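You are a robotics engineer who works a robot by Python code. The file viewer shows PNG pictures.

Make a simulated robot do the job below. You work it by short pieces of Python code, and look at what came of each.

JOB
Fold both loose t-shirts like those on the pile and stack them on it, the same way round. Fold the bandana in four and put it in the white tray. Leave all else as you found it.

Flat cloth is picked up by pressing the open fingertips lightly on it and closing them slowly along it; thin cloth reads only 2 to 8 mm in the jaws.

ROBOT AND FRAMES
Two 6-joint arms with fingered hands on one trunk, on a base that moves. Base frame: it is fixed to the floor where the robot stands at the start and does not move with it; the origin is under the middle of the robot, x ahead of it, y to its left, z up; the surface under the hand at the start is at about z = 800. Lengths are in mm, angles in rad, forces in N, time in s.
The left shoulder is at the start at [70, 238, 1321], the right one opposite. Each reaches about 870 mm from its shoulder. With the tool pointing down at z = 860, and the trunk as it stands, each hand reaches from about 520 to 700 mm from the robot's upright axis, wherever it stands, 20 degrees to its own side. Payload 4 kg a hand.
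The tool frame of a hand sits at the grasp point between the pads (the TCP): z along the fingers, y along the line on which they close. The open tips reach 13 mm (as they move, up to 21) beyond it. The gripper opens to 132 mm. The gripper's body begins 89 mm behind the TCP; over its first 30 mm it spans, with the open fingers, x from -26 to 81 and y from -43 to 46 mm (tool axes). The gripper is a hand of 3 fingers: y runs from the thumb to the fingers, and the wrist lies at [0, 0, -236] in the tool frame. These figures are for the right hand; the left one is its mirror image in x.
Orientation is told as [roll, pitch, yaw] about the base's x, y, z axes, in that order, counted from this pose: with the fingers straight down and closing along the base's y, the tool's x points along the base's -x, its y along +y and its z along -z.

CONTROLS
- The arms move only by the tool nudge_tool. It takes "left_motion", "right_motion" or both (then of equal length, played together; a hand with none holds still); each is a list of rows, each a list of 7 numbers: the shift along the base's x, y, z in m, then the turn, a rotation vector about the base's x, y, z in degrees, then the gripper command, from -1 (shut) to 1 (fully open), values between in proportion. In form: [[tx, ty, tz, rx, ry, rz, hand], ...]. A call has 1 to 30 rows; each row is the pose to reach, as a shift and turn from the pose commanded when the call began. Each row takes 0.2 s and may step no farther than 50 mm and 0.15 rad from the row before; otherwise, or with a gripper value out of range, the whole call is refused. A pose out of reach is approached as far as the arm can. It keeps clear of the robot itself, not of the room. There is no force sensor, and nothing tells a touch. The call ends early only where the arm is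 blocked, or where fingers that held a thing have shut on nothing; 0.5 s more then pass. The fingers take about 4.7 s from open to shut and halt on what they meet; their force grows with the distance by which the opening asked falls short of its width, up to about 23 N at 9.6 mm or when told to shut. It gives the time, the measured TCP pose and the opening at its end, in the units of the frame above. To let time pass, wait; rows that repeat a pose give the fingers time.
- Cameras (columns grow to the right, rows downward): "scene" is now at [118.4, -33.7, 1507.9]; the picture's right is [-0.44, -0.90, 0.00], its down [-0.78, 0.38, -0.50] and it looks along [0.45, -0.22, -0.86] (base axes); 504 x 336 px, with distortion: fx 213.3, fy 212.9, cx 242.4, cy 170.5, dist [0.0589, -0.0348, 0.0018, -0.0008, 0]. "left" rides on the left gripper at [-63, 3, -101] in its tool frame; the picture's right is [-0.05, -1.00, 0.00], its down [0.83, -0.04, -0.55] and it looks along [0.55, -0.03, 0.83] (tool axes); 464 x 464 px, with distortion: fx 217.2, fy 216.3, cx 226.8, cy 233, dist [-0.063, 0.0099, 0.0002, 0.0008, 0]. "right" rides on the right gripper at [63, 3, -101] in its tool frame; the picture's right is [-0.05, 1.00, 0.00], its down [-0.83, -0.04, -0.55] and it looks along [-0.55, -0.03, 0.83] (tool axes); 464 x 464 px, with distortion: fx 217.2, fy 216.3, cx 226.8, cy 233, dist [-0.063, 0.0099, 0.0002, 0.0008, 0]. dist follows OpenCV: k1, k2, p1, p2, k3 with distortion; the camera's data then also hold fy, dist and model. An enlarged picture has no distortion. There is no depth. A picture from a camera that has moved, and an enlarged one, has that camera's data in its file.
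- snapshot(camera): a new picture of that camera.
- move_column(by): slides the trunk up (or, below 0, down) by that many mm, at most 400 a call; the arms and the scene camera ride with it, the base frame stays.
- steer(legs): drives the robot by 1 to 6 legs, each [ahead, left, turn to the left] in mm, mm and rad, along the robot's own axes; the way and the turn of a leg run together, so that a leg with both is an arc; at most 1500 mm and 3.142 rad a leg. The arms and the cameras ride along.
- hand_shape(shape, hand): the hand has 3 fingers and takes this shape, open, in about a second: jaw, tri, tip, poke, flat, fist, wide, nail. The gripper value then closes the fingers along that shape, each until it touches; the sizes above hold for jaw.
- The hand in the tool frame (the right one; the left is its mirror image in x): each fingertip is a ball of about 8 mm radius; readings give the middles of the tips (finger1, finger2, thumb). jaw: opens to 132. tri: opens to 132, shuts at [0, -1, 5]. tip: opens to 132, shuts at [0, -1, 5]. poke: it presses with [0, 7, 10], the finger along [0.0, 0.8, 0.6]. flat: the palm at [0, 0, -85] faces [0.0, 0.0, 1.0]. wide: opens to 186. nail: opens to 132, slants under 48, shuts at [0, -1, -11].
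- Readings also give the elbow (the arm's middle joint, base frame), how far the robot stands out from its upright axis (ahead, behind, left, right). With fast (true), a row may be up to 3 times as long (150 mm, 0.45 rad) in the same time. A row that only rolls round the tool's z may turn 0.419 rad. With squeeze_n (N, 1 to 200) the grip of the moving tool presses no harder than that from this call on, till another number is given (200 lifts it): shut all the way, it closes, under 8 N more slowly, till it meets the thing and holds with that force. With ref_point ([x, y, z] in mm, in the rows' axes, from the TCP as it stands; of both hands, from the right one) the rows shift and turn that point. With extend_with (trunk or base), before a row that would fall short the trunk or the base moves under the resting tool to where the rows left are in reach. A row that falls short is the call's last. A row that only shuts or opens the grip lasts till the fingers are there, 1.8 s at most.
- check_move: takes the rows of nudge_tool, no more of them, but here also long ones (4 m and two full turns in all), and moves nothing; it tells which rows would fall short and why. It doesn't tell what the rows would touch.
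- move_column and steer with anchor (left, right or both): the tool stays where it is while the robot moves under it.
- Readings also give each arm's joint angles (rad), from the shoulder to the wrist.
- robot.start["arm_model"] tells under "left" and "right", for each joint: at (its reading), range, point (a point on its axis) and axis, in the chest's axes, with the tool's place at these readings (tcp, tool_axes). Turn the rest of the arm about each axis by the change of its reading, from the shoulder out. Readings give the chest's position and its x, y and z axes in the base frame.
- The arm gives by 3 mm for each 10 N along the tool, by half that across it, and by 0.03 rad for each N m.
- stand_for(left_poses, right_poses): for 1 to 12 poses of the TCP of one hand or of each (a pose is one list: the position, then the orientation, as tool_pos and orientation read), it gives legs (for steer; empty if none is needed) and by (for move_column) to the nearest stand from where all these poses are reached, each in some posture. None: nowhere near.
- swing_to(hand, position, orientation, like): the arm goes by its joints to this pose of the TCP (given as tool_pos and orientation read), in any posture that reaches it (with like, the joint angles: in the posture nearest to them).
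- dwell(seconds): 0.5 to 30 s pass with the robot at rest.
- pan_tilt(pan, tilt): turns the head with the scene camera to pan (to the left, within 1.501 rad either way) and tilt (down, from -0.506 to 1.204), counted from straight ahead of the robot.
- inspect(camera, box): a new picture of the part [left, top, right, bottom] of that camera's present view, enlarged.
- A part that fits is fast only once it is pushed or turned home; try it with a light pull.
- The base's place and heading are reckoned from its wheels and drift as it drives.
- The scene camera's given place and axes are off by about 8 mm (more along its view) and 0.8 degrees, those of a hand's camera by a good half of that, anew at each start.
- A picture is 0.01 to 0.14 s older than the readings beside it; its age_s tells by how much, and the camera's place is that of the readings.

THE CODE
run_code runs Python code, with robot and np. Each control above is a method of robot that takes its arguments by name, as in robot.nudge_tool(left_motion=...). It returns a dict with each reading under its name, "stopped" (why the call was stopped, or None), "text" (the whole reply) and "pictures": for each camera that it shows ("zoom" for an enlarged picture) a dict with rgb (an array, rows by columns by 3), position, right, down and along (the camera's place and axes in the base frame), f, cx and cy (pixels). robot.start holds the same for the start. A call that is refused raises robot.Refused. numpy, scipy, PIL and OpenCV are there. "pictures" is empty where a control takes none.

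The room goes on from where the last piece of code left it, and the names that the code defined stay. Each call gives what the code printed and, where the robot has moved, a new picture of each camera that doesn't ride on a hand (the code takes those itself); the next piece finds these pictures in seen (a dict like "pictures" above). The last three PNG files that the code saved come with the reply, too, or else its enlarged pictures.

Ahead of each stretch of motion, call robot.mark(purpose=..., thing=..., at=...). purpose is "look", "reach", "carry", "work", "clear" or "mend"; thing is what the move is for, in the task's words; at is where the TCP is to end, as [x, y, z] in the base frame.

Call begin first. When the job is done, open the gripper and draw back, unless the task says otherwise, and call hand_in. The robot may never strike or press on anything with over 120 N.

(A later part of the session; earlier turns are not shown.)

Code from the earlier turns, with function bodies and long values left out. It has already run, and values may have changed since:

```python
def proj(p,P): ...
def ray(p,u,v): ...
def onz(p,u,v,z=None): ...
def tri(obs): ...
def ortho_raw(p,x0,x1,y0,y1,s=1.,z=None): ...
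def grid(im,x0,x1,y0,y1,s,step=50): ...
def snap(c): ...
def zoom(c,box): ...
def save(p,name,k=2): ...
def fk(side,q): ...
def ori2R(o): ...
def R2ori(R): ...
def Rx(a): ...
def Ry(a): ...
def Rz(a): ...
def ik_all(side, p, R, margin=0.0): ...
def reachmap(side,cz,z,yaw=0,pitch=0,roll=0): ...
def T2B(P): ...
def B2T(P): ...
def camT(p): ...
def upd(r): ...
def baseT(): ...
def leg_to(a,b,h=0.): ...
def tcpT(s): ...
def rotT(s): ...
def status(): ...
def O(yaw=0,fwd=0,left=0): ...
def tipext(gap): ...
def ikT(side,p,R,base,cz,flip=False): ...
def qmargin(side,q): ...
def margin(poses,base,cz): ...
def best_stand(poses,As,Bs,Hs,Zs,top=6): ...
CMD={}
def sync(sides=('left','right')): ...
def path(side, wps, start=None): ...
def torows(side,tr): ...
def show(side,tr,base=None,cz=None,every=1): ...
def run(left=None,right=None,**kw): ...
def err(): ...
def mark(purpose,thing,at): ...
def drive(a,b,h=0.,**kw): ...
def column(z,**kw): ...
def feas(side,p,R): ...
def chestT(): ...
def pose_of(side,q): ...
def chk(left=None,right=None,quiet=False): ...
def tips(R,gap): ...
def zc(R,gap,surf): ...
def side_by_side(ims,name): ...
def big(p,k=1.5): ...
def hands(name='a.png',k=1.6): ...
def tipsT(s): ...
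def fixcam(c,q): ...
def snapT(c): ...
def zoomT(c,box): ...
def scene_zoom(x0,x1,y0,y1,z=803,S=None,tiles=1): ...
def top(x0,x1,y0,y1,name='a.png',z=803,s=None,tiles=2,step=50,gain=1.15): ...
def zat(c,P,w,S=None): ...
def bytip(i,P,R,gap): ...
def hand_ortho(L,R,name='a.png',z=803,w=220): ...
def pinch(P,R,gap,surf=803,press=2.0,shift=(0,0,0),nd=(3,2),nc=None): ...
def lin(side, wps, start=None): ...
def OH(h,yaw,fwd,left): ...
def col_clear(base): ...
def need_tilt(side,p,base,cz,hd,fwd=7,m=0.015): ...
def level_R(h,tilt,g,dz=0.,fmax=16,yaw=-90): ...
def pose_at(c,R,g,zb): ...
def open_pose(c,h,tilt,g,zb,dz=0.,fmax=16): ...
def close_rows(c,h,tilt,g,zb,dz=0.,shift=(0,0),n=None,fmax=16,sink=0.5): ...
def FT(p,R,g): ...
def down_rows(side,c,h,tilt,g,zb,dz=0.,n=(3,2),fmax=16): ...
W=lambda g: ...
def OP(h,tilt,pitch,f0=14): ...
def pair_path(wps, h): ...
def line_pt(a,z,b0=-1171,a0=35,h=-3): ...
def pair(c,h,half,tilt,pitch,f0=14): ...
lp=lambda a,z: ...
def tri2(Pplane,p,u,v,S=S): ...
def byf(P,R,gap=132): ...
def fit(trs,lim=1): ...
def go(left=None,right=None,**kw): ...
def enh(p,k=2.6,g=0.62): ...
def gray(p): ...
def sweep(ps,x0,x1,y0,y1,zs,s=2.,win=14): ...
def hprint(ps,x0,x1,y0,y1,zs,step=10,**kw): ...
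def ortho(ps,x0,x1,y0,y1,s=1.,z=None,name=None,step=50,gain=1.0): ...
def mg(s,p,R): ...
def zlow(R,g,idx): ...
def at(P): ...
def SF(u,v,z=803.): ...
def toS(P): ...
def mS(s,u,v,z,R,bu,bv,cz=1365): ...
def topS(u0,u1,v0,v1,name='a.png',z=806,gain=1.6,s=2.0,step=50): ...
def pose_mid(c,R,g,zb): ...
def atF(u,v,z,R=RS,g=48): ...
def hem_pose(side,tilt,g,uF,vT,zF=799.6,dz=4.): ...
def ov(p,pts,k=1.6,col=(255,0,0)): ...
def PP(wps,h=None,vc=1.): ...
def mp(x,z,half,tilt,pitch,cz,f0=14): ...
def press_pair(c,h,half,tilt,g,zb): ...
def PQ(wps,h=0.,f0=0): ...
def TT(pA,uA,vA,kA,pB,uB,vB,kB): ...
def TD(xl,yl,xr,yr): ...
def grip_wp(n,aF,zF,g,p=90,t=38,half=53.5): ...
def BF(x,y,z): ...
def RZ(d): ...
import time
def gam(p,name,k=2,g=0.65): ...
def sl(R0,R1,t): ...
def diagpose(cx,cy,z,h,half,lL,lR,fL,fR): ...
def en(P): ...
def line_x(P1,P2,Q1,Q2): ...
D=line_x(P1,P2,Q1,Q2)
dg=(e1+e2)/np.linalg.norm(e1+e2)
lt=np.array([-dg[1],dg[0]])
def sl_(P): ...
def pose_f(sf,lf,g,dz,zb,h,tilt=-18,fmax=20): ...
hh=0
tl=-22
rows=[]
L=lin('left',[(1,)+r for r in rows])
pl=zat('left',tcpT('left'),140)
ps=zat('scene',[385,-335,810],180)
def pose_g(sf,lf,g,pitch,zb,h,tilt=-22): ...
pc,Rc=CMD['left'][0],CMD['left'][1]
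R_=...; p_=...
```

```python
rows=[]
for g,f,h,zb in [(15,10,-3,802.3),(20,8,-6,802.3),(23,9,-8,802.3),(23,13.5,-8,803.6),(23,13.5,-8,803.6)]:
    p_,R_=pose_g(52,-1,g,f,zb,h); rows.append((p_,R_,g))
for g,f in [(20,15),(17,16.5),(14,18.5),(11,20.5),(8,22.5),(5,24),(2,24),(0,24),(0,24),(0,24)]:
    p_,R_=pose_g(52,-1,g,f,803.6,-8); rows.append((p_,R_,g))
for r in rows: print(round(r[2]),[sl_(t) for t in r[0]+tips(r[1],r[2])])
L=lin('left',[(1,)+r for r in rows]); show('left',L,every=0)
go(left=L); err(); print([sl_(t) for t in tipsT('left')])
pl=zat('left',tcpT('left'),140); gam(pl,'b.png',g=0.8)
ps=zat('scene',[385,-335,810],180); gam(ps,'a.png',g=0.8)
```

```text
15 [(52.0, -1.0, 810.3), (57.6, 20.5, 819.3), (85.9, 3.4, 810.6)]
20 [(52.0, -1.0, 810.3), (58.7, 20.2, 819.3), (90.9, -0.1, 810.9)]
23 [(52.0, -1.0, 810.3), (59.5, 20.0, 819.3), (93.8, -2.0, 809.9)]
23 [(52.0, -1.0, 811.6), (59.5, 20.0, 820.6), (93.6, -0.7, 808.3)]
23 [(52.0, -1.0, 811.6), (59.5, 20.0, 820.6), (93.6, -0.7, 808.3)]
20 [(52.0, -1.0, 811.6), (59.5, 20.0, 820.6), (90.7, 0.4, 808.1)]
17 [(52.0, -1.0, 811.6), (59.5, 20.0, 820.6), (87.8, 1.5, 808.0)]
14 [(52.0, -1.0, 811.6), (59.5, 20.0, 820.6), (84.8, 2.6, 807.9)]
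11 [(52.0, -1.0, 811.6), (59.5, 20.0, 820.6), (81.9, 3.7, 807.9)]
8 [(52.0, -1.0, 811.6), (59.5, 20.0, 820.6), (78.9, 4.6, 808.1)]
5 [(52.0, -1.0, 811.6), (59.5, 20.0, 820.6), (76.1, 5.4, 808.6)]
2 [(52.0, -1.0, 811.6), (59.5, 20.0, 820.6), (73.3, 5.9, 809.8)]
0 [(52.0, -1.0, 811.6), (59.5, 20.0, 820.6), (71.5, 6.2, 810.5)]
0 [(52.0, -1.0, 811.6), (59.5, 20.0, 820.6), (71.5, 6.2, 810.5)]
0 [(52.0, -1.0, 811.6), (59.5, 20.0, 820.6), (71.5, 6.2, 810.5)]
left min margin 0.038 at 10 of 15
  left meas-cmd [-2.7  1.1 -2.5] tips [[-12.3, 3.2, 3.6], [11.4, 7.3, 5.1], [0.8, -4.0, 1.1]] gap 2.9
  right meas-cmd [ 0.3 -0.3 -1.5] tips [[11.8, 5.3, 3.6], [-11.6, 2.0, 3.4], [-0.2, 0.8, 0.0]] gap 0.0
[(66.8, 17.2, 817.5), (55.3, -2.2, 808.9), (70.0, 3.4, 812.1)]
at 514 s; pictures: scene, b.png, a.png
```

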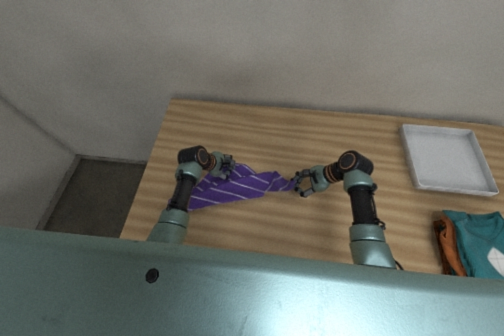

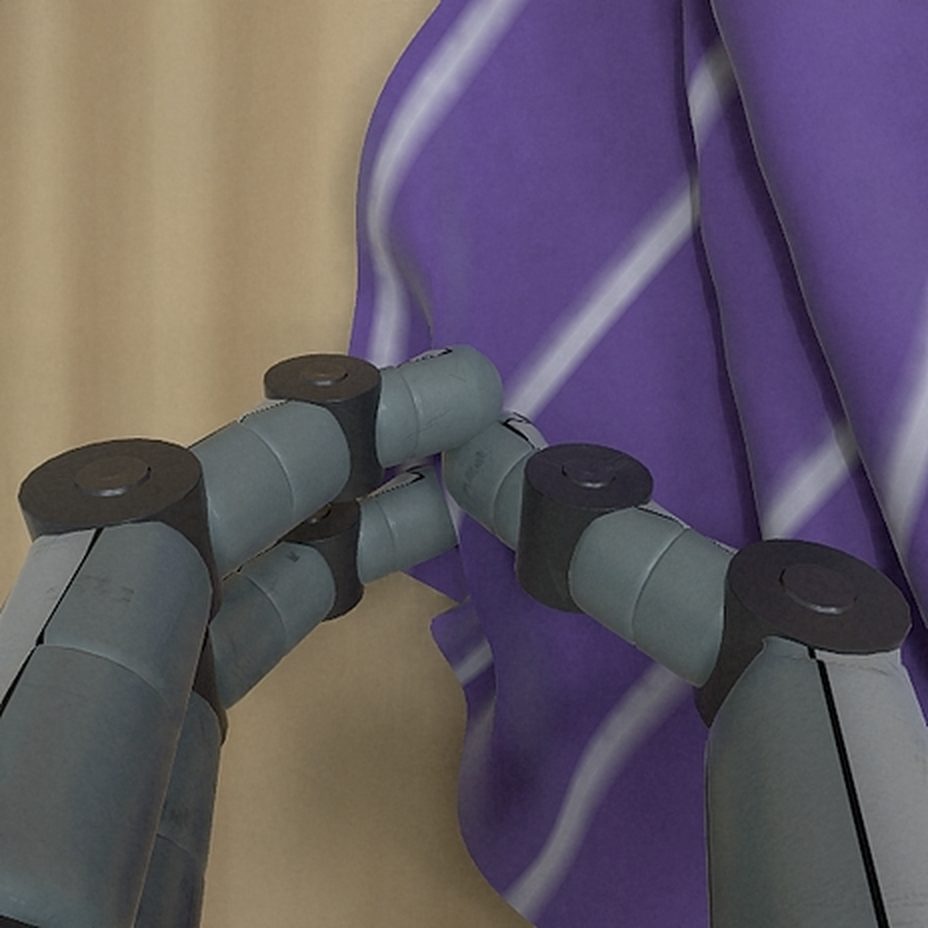

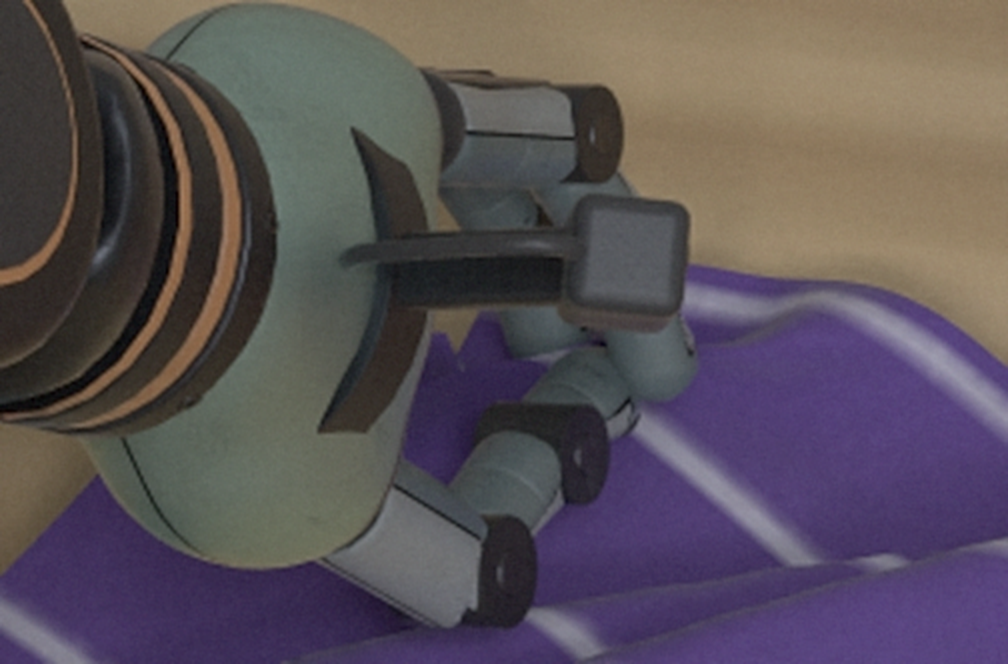

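```python
p0,R0=CMD['left'][0].copy(),CMD['left'][1].copy()
mark('carry','bandana',p0+[0,10,70])
go(left=path('left',[(2,p0+[0,0,14],R0,0),(3,p0+[0,10,70],OH(-5,-90,16,-26),0)])); status(); err()
pl=zat('left',tcpT('left'),160); gam(pl,'b.png',g=0.8)
ps=zat('scene',[385,-345,850],300); gam(ps,'a.png',g=0.8)
```

```text
t 515.6 stopped None base [-1.40983e+02 -4.46442e+02  7.00000e-03] chest z 1390.2
  left [ 377.  -341.5  885.3] [ 15.9 -26.1 -94.8] gap 1.4 q [0.13, -0.08, 0.0, 1.58, 0.38, -1.46, -0.02]
  right [ 310.5 -600.   836.5] [  6.   32.2 -79.4] gap 0.0 q [0.08, 0.12, 0.0, 1.46, 0.69, -1.54, -0.18]
  left meas-cmd [-2.7  1.2 -2. ] tips [[-12.3, 3.2, 3.6], [11.4, 7.3, 5.1], [0.8, -4.0, 1.1]] gap 1.4
  right meas-cmd [ 0.4 -0.2 -1.5] tips [[11.8, 5.3, 3.6], [-11.6, 2.0, 3.4], [-0.2, 0.8, 0.0]] gap 0.0
at 516 s; pictures: scene, b.png, a.png
```

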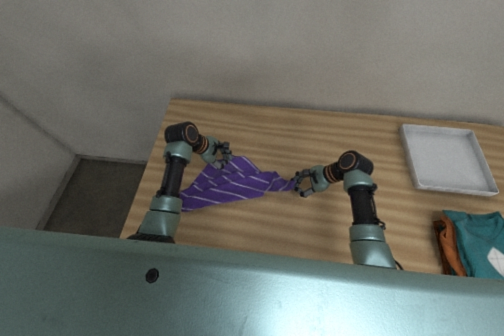

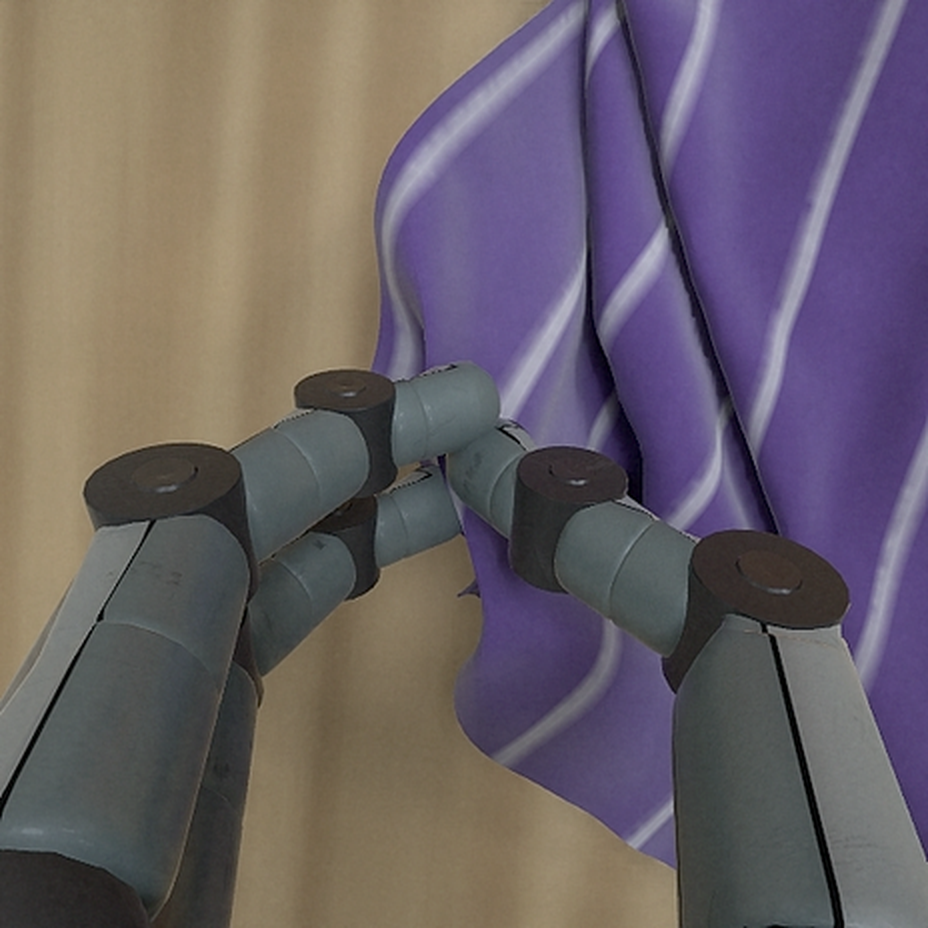

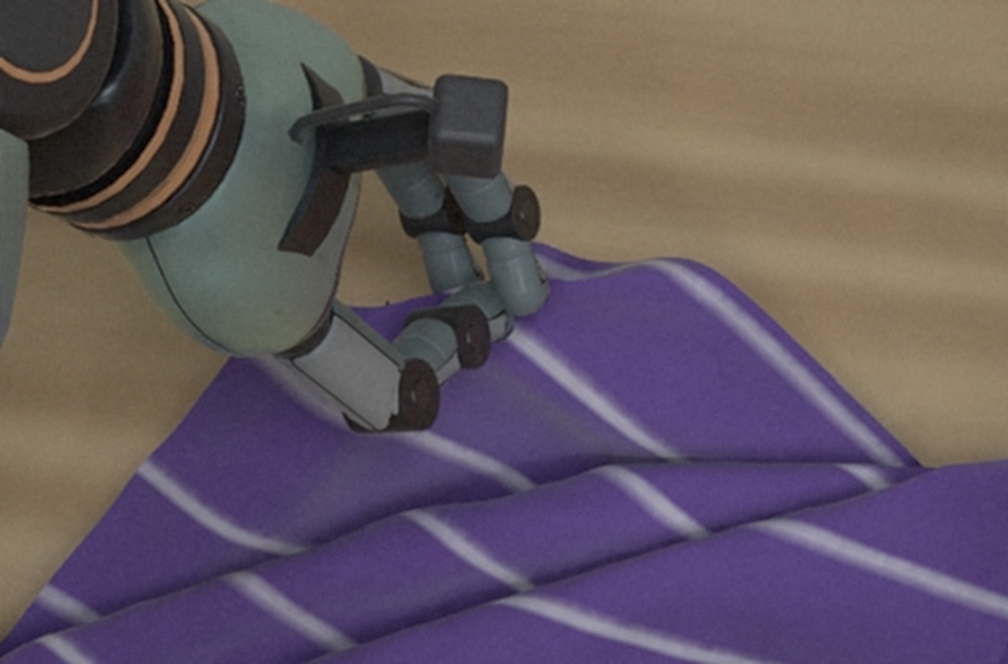

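```python
RL=O(-90,16,-48); RR=O(-90,16,50)
L=path('left',[(13,BF(540,150,1170),RL,0)]); Rr=path('right',[(13,BF(540,-145,1205),RR,0)])
show('left',L,every=0); show('right',Rr,every=0)
print([round(float(np.linalg.norm(a[0]-b[0]))) for a,b in zip(L,Rr)])
mark('work','bandana: spread it',L[-1][0])
go(left=L,right=Rr); status()
time.sleep(1.5)
ps=zat('scene',BF(540,0,1020),560); gam(ps,'a.png',g=0.8); hands('h.png')
```

```text
left min margin 0.103 at 0 of 13
right min margin 0.257 at 12 of 13
[271, 272, 273, 274, 275, 277, 279, 282, 284, 287, 290, 293, 297]
t 519.0 stopped None base [-1.40983e+02 -4.46442e+02  7.00000e-03] chest z 1390.2
  left [ 395.3 -291.8 1168. ] [ 16.2 -48.2 -90.3] gap 1.4 q [0.41, 0.37, 0.0, 1.93, 1.2, -1.71, 0.63]
  right [ 400.8 -587.6 1204.3] [ 16.   50.3 -90.1] gap 0.0 q [0.48, 0.35, 0.0, 1.96, 1.22, -1.74, 0.72]
at 521 s; pictures: scene, a.png, h.png
```

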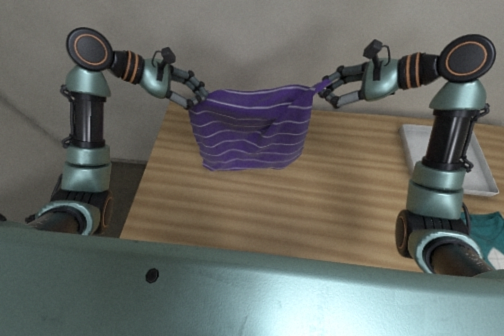

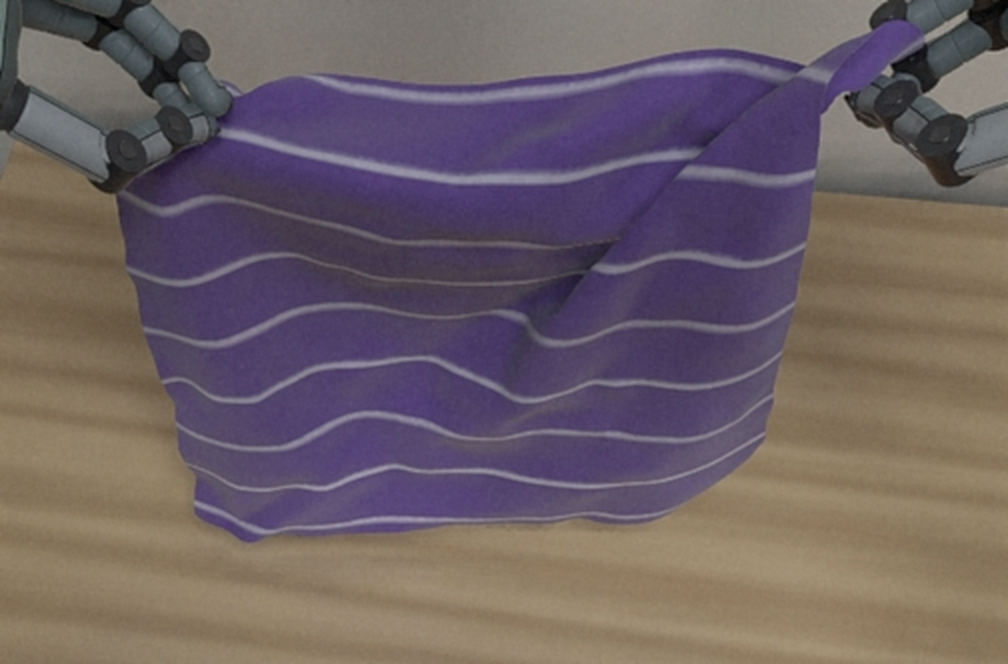

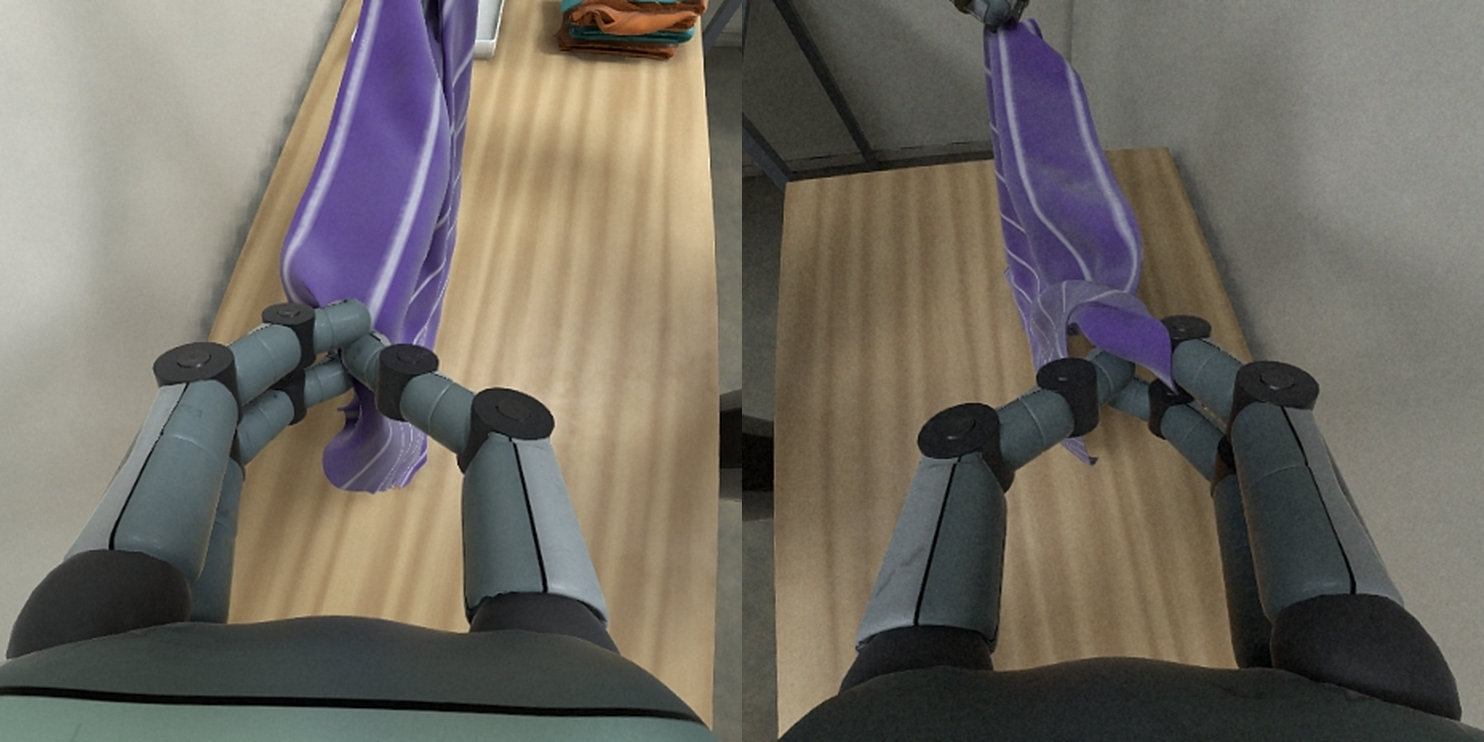

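```python
p1=zat('scene',tcpT('right')+[0,30,-20],150); gam(p1,'a.png',g=0.75)
p2=zat('scene',tcpT('left')+[0,-10,-20],150); gam(p2,'b.png',g=0.75)
p3=zat('right',tcpT('right')+[0,25,-15],150); gam(p3,'c.png',g=0.7)
# positions assuming the sheet is in the plane a = 395
def ona(p,u,v,a):
    P0=onz(p,u,v,800.); o=np.array(p['position']); d=P0-o; return o+d*(a-o[0])/d[0]
for nm,(u,v) in {'BL':(200,515),'BL2':(250,540),'Bmid':(480,528),'BR':(760,455),'Rs2':(815,178),'Rs3':(805,245),'Rs4':(795,305),'Ls3':(120,195),'Ls4':(130,272)}.items():
    print(nm,np.round(ona(ps,u/2,v/2,390)))
```

```text
BL [ 390. -230.  770.]
BL2 [ 390. -263.  736.]
Bmid [ 390. -439.  793.]
BR [ 390. -607.  927.]
Rs2 [ 390. -573. 1162.]
Rs3 [ 390. -581. 1118.]
Rs4 [ 390. -588. 1073.]
Ls3 [ 390. -246. 1113.]
Ls4 [ 390. -238. 1053.]
at 522 s; pictures: a.png, b.png, c.png
```

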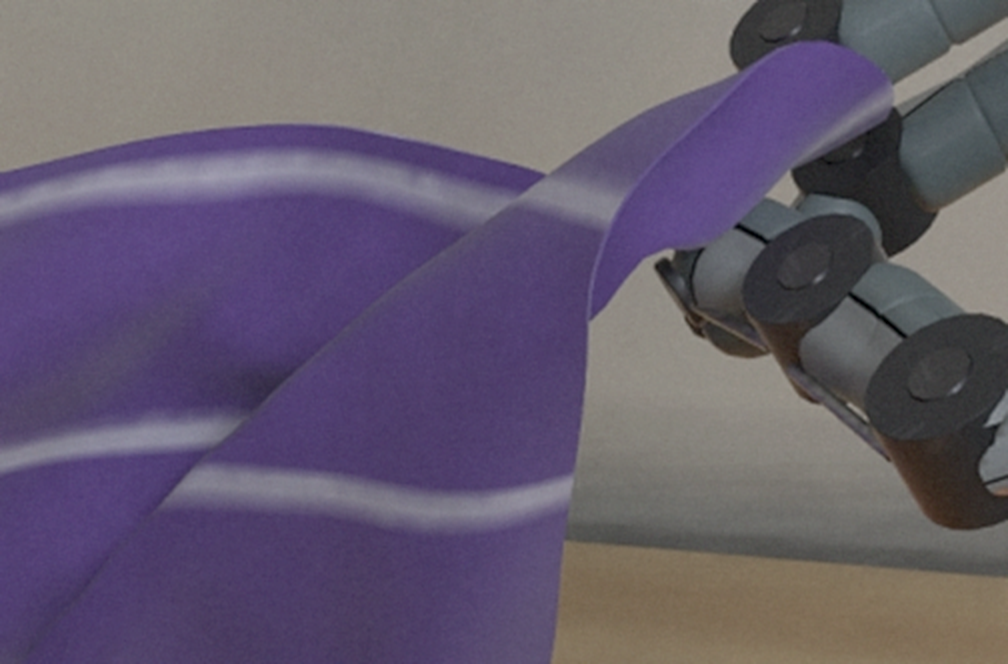

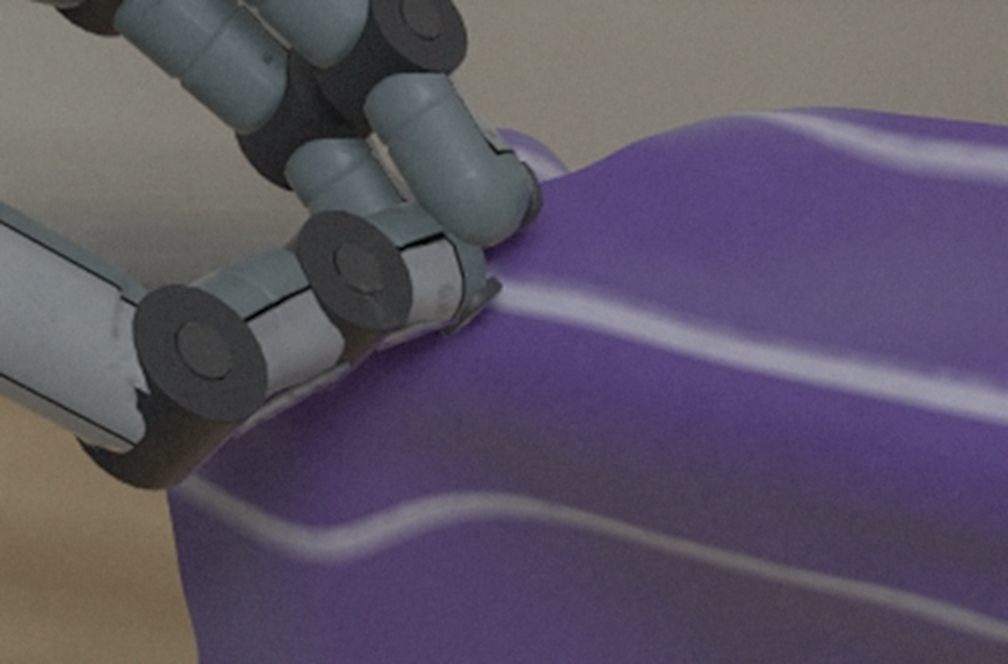

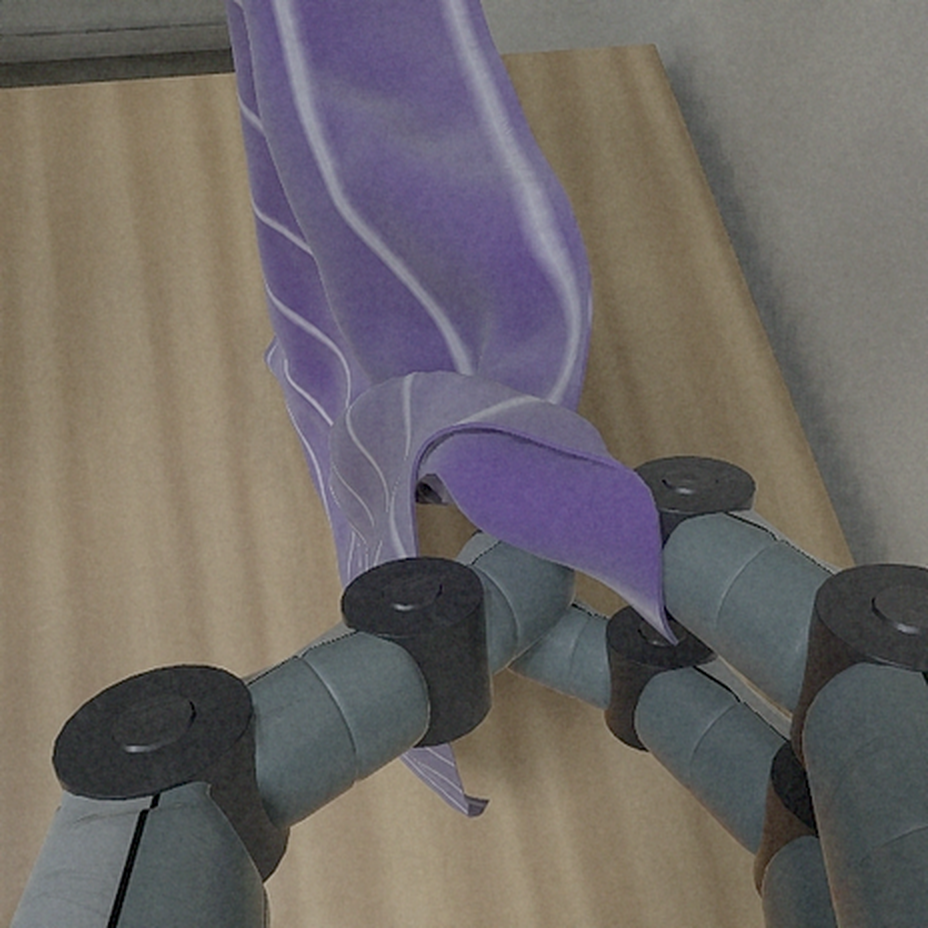

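```python
print(np.round(OP(0,30,90,0),2)); print(np.round(OP(0,-30,90,0),2)); print(np.round(OP(0,30,45,0),2))
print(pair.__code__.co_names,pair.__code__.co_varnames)
for cz in [1220,1260,1300,1340]:
    print('cz',cz)
    for nm,(x,z,half,tilt,pitch) in {'hang':(400,cz-190,165,50,12),'low':(420,930,165,35,15),'end':(770,830,170,22,35),'end2':(750,830,170,22,25),'pinch':(415,797,178,32,80),'pinch2':(415,797,178,25,65),'pinch3':(440,797,178,38,90),'apex':(600,985,178,30,40),'fend':(770,820,178,20,25),'fend2':(740,820,178,20,15)}.items():
        print('  ',nm,np.round(mp(x,z,half,tilt,pitch,cz,0),2),end='')
    print()
```

```text
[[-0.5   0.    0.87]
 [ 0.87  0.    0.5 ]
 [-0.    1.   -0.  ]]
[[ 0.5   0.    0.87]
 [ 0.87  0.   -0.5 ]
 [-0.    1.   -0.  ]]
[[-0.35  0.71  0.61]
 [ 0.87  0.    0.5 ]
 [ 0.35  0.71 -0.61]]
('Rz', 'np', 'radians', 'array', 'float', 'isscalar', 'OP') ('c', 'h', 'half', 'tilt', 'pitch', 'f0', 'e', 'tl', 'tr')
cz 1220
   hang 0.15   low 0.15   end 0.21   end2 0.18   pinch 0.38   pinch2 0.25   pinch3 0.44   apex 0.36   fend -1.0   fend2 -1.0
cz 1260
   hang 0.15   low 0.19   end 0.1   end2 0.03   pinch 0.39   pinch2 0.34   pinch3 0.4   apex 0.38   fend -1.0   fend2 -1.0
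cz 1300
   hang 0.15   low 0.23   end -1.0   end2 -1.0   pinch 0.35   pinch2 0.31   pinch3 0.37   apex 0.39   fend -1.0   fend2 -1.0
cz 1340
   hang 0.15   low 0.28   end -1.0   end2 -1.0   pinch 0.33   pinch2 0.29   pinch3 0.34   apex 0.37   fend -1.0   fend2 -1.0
at 522 s; pictures: none, as the robot has not moved
```

```python
RL=O(-90,10,-52); RR=O(-90,10,56)
L=path('left',[(7,BF(392,153,1175),RL,0)]); Rr=path('right',[(7,BF(385,-157,1211),RR,0)])
show('left',L,every=0); show('right',Rr,every=0)
mark('carry','bandana: hang it before the table edge',[-40,-640,1175])
go(left=L,right=Rr)
drive(-432,-640,0.0); status()
```

```text
left min margin 0.119 at 6 of 7
right min margin 0.100 at 6 of 7
t 526.8 stopped None base [-4.22444e+02 -6.38858e+02 -1.00000e-03] chest z 1390.2
  left [ -38.7 -484.7 1173. ] [  9.9 -52.1 -90.7] gap 1.4 q [-0.03, 1.0, 0.0, 2.34, 1.69, -1.2, 0.75]
  right [ -43.7 -795.3 1209.6] [  9.7  56.3 -90.9] gap 0.0 q [-0.09, 1.33, 0.0, 2.38, 1.97, -0.88, 0.68]
at 527 s; pictures: scene
```

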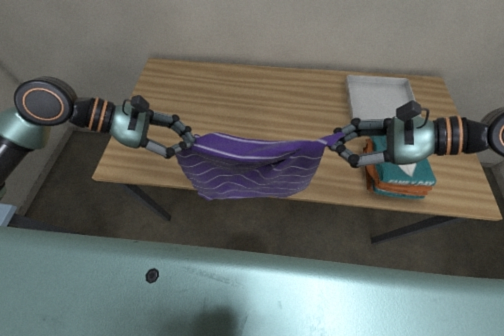

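```python
time.sleep(1.0)
ps=zat('scene',[-40,-640,900],620); gam(ps,'a.png',g=0.8); hands('h.png')
```

```text
at 530 s; pictures: a.png, h.png
```

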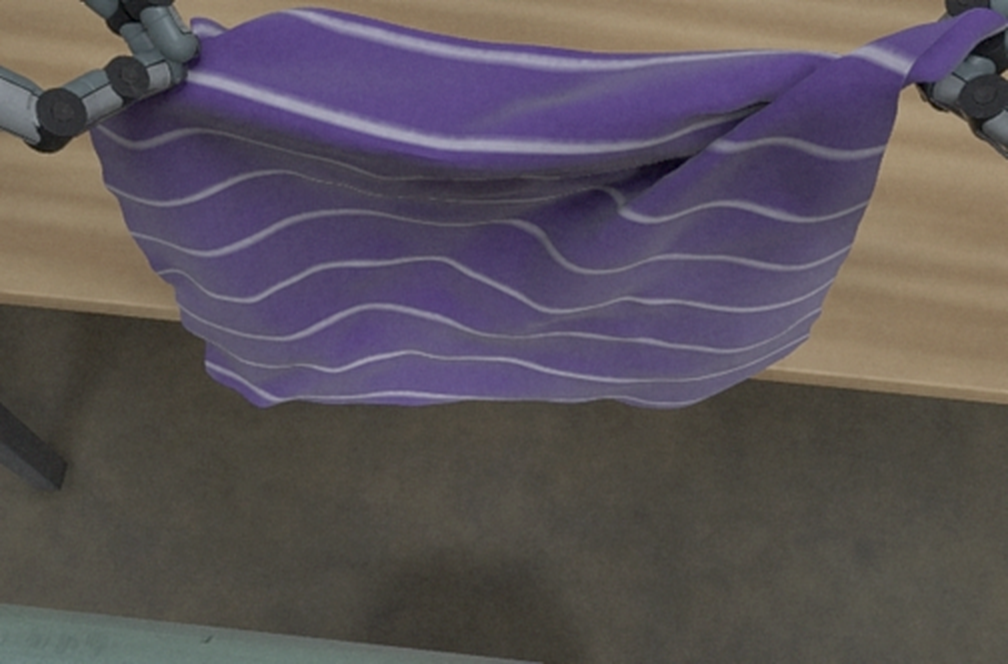

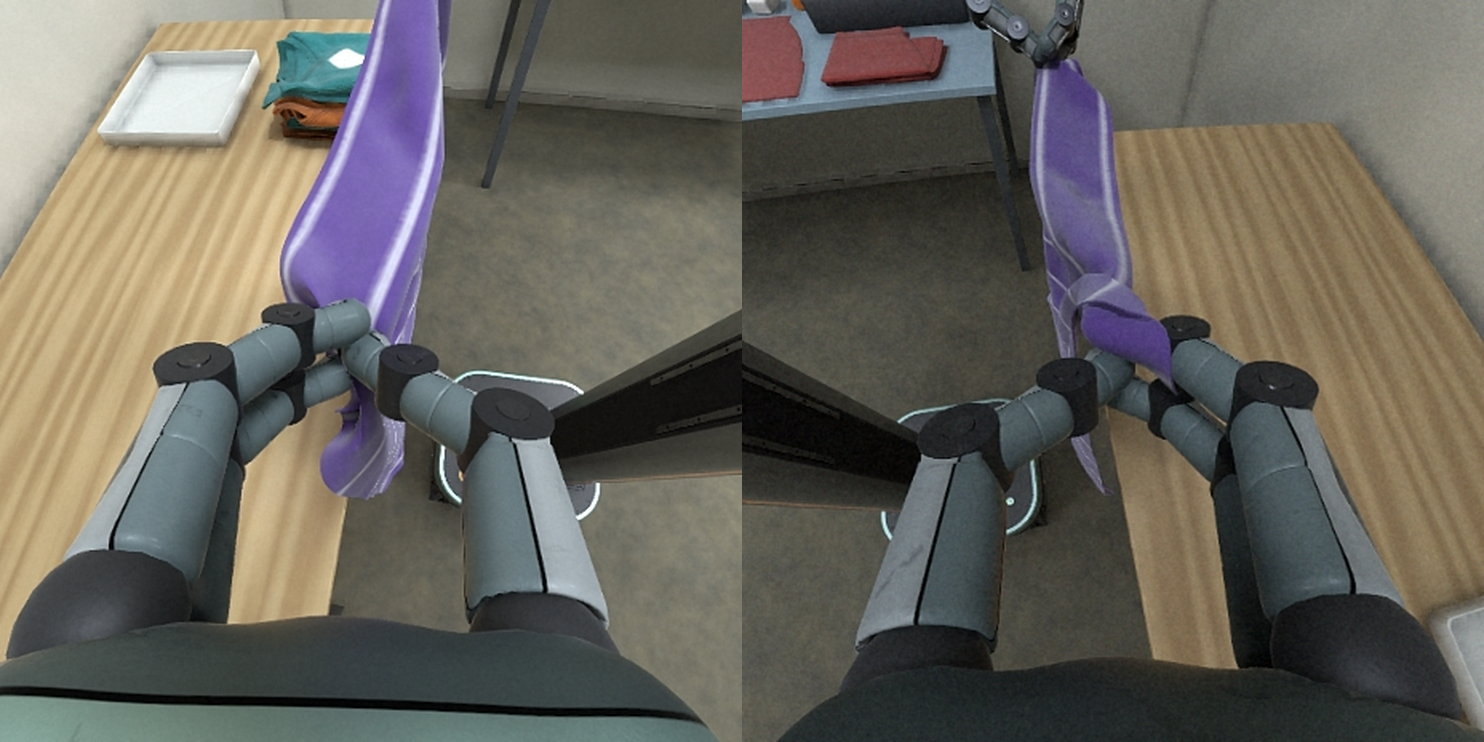

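```python
mark('carry','bandana: drag it flat over the table edge',[250,-480,845])
column(1250); status()
def two(K):
    return (path('left',[(n,BF(x,yl,z),OP(0,-t,p,0),0) for n,x,yl,yr,z,dx,dz,t,p in K]),
            path('right',[(n,BF(x+dx,yr,z+dz),OP(0,t+2,p,0),0) for n,x,yl,yr,z,dx,dz,t,p in K]))
K=[(5,400,156,-161,915,0,36,38,12),(4,480,156,-161,862,28,18,30,16),(8,670,156,-161,846,37,2,24,28)]
L,Rr=two(K)
show('left',L,every=0); show('right',Rr,every=0)
print([round(float(np.linalg.norm(a[0]-b[0]))) for a,b in zip(L,Rr)])
```

```text
t 532.4 stopped None base [-4.22347e+02 -6.38835e+02 -1.00000e-03] chest z 1249.9
  left [ -38.8 -484.1 1033.6] [ 10.  -52.1 -90.8] gap 1.4 q [-0.03, 1.01, 0.0, 2.35, 1.7, -1.19, 0.75]
  right [ -43.2 -794.4 1070. ] [  9.8  56.3 -90.9] gap 0.0 q [-0.09, 1.33, 0.0, 2.38, 1.97, -0.87, 0.68]
left min margin 0.116 at 0 of 17
right min margin 0.096 at 0 of 17
[315, 317, 318, 319, 319, 319, 318, 318, 319, 319, 319, 319, 320, 320, 320, 319, 319]
at 532 s; pictures: scene
```

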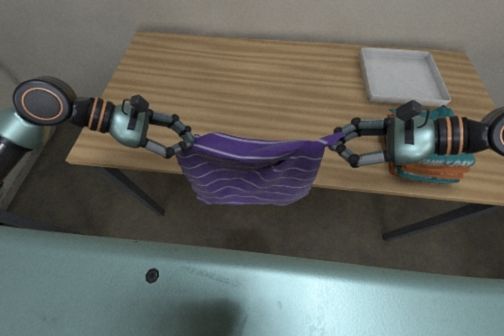

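```python
go(left=L,right=Rr); status()
top(-100,420,-920,-380,'a.png',z=802,gain=1.3); hands('h.png')
```

```text
t 536.9 stopped None base [-4.22347e+02 -6.38835e+02 -1.00000e-03] chest z 1249.9
  left [ 247.9 -483.5  845.1] [  30.3  -21.1 -101.7] gap 0.0 q [0.51, 0.04, 0.0, 1.32, 0.46, -1.36, -0.1]
  right [ 283.3 -801.5  847.9] [ 30.6  22.9 -77.1] gap 0.0 q [0.65, 0.05, 0.0, 1.08, 0.53, -1.29, -0.17]
at 538 s; pictures: scene, a.png, h.png
```

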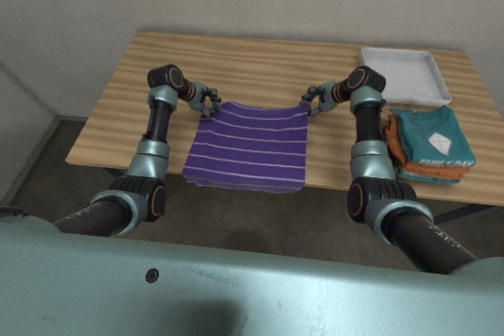

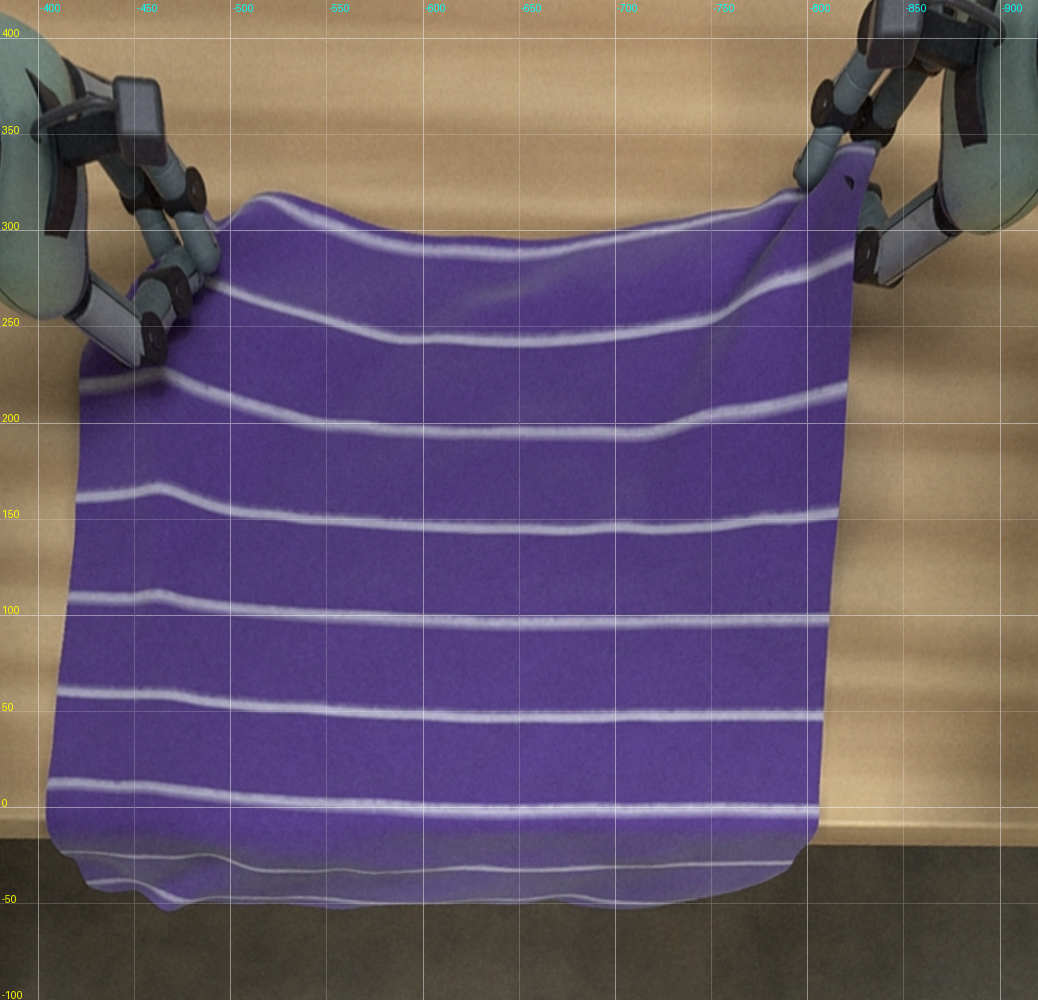

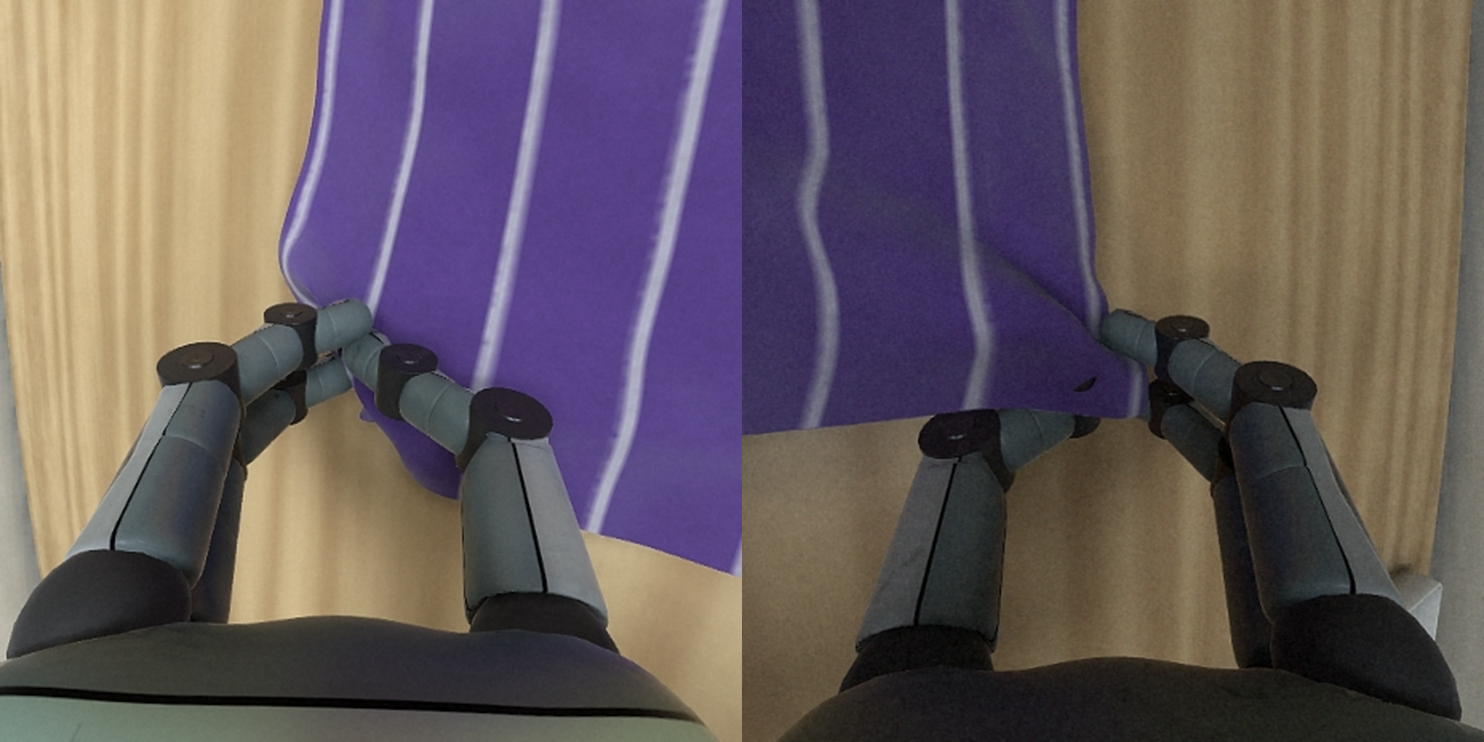

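```python
K=[(5,724,156,-163,834,44,3,22,32)]
L,Rr=two(K)
show('left',L,every=0); show('right',Rr,every=0)
go(left=L,right=Rr); status()
top(-100,450,-920,-360,'a.png',z=802,gain=1.3)
p1=zat('scene',tcpT('left')+[0,10,-15],170); gam(p1,'b.png',g=0.75)
p2=zat('left',tcpT('left')+[0,0,-15],170); gam(p2,'c.png',g=0.75)
```

```text
left min margin 0.182 at 4 of 5
right min margin 0.088 at 4 of 5
t 539.8 stopped None base [-4.22347e+02 -6.38835e+02 -1.00000e-03] chest z 1249.9
  left [ 301.9 -484.1  832.6] [  34.1  -18.3 -102.2] gap 0.0 q [0.65, 0.01, 0.0, 1.04, 0.43, -1.16, -0.18]
  right [ 344.9 -803.4  836.7] [ 34.2  20.2 -76.9] gap 0.0 q [0.89, 0.04, 0.0, 0.62, 0.54, -1.02, -0.31]
at 540 s; pictures: scene, a.png, b.png, c.png
```

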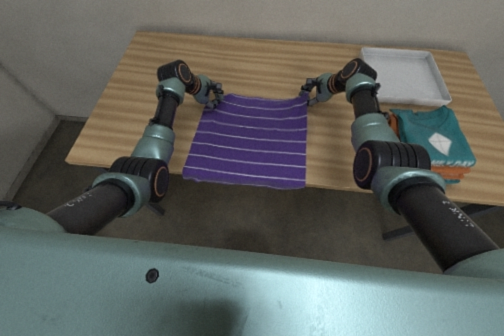

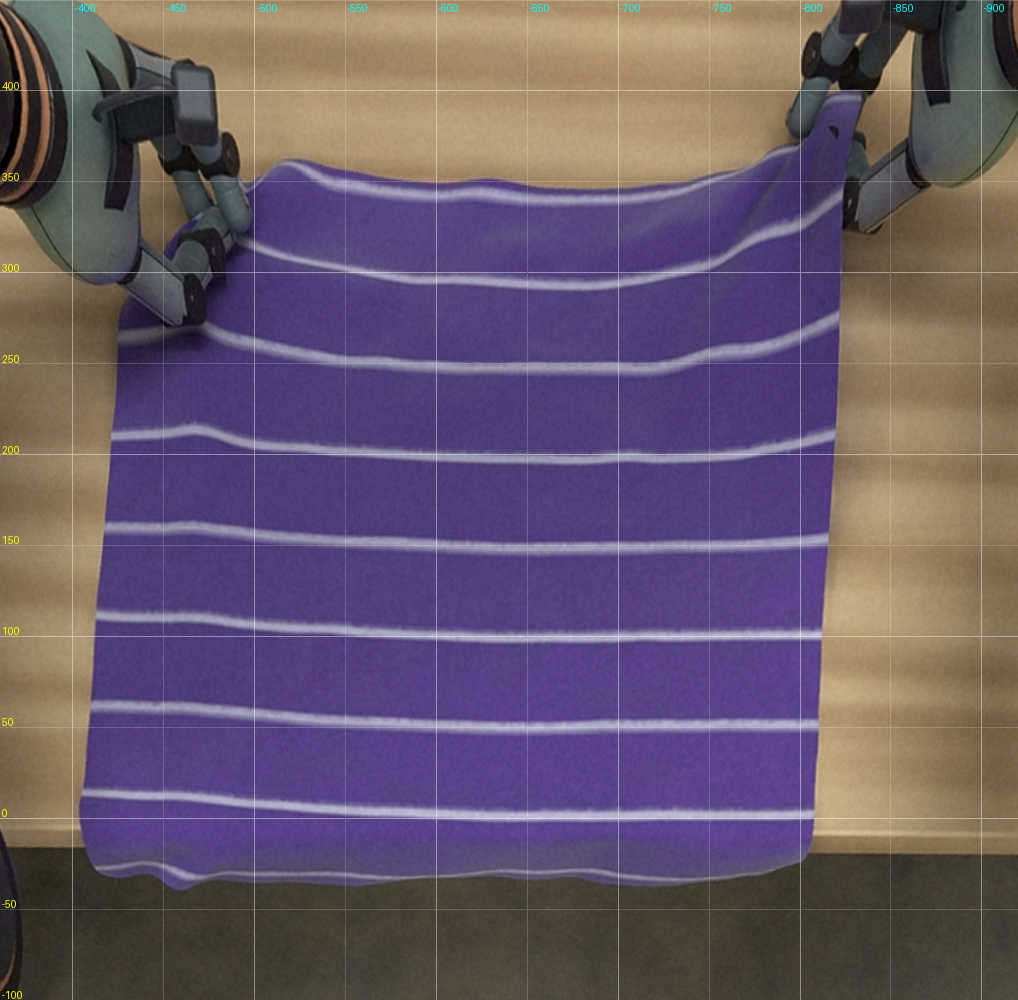

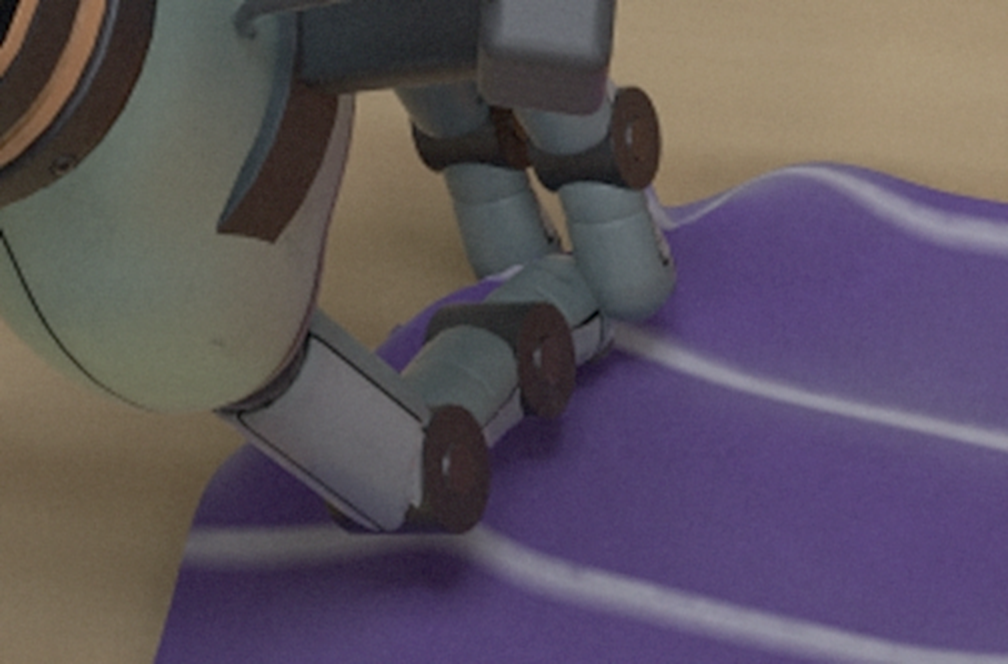

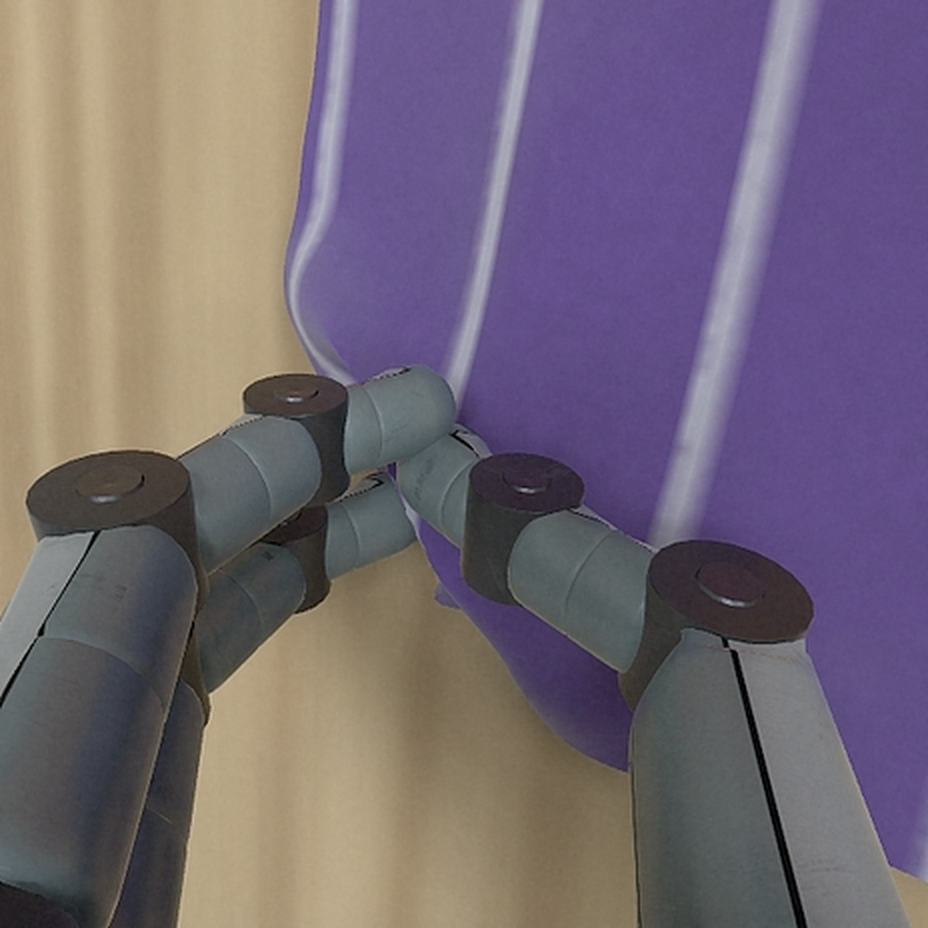

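```python
pl0,Rl0=CMD['left'][0].copy(),CMD['left'][1].copy(); pr0,Rr0=CMD['right'][0].copy(),CMD['right'][1].copy()
mark('clear','bandana far corners',pl0+[-20,25,70])
L=path('left',[(4,pl0+[-6,-4,6],Rl0,16),(3,pl0+[-8,4,34],Rl0,26),(2,pl0+[-25,25,75],Rl0,30)])
Rr=path('right',[(4,pr0+[-2,-2,0],Rr0,14),(3,pr0+[0,-44,4],Rr0,24),(2,pr0+[-30,-62,62],Rr0,30)])
show('left',L,every=0); show('right',Rr,every=0)
go(left=L,right=Rr); status()
top(-100,450,-920,-360,'a.png',z=802,gain=1.3); hands('h.png')
```

```text
left min margin 0.174 at 3 of 9
right min margin 0.067 at 6 of 9
t 543.3 stopped None base [-4.22347e+02 -6.38835e+02 -1.00000e-03] chest z 1249.9
  left [ 276.8 -459.6  908.4] [  34.1  -18.3 -102.2] gap 30.2 q [0.6, 0.08, 0.0, 1.36, 0.46, -1.42, -0.08]
  right [ 314.4 -865.3  899.2] [ 34.2  20.3 -76.9] gap 29.9 q [0.75, 0.17, 0.0, 1.05, 0.6, -1.31, -0.21]
at 543 s; pictures: scene, a.png, h.png
```

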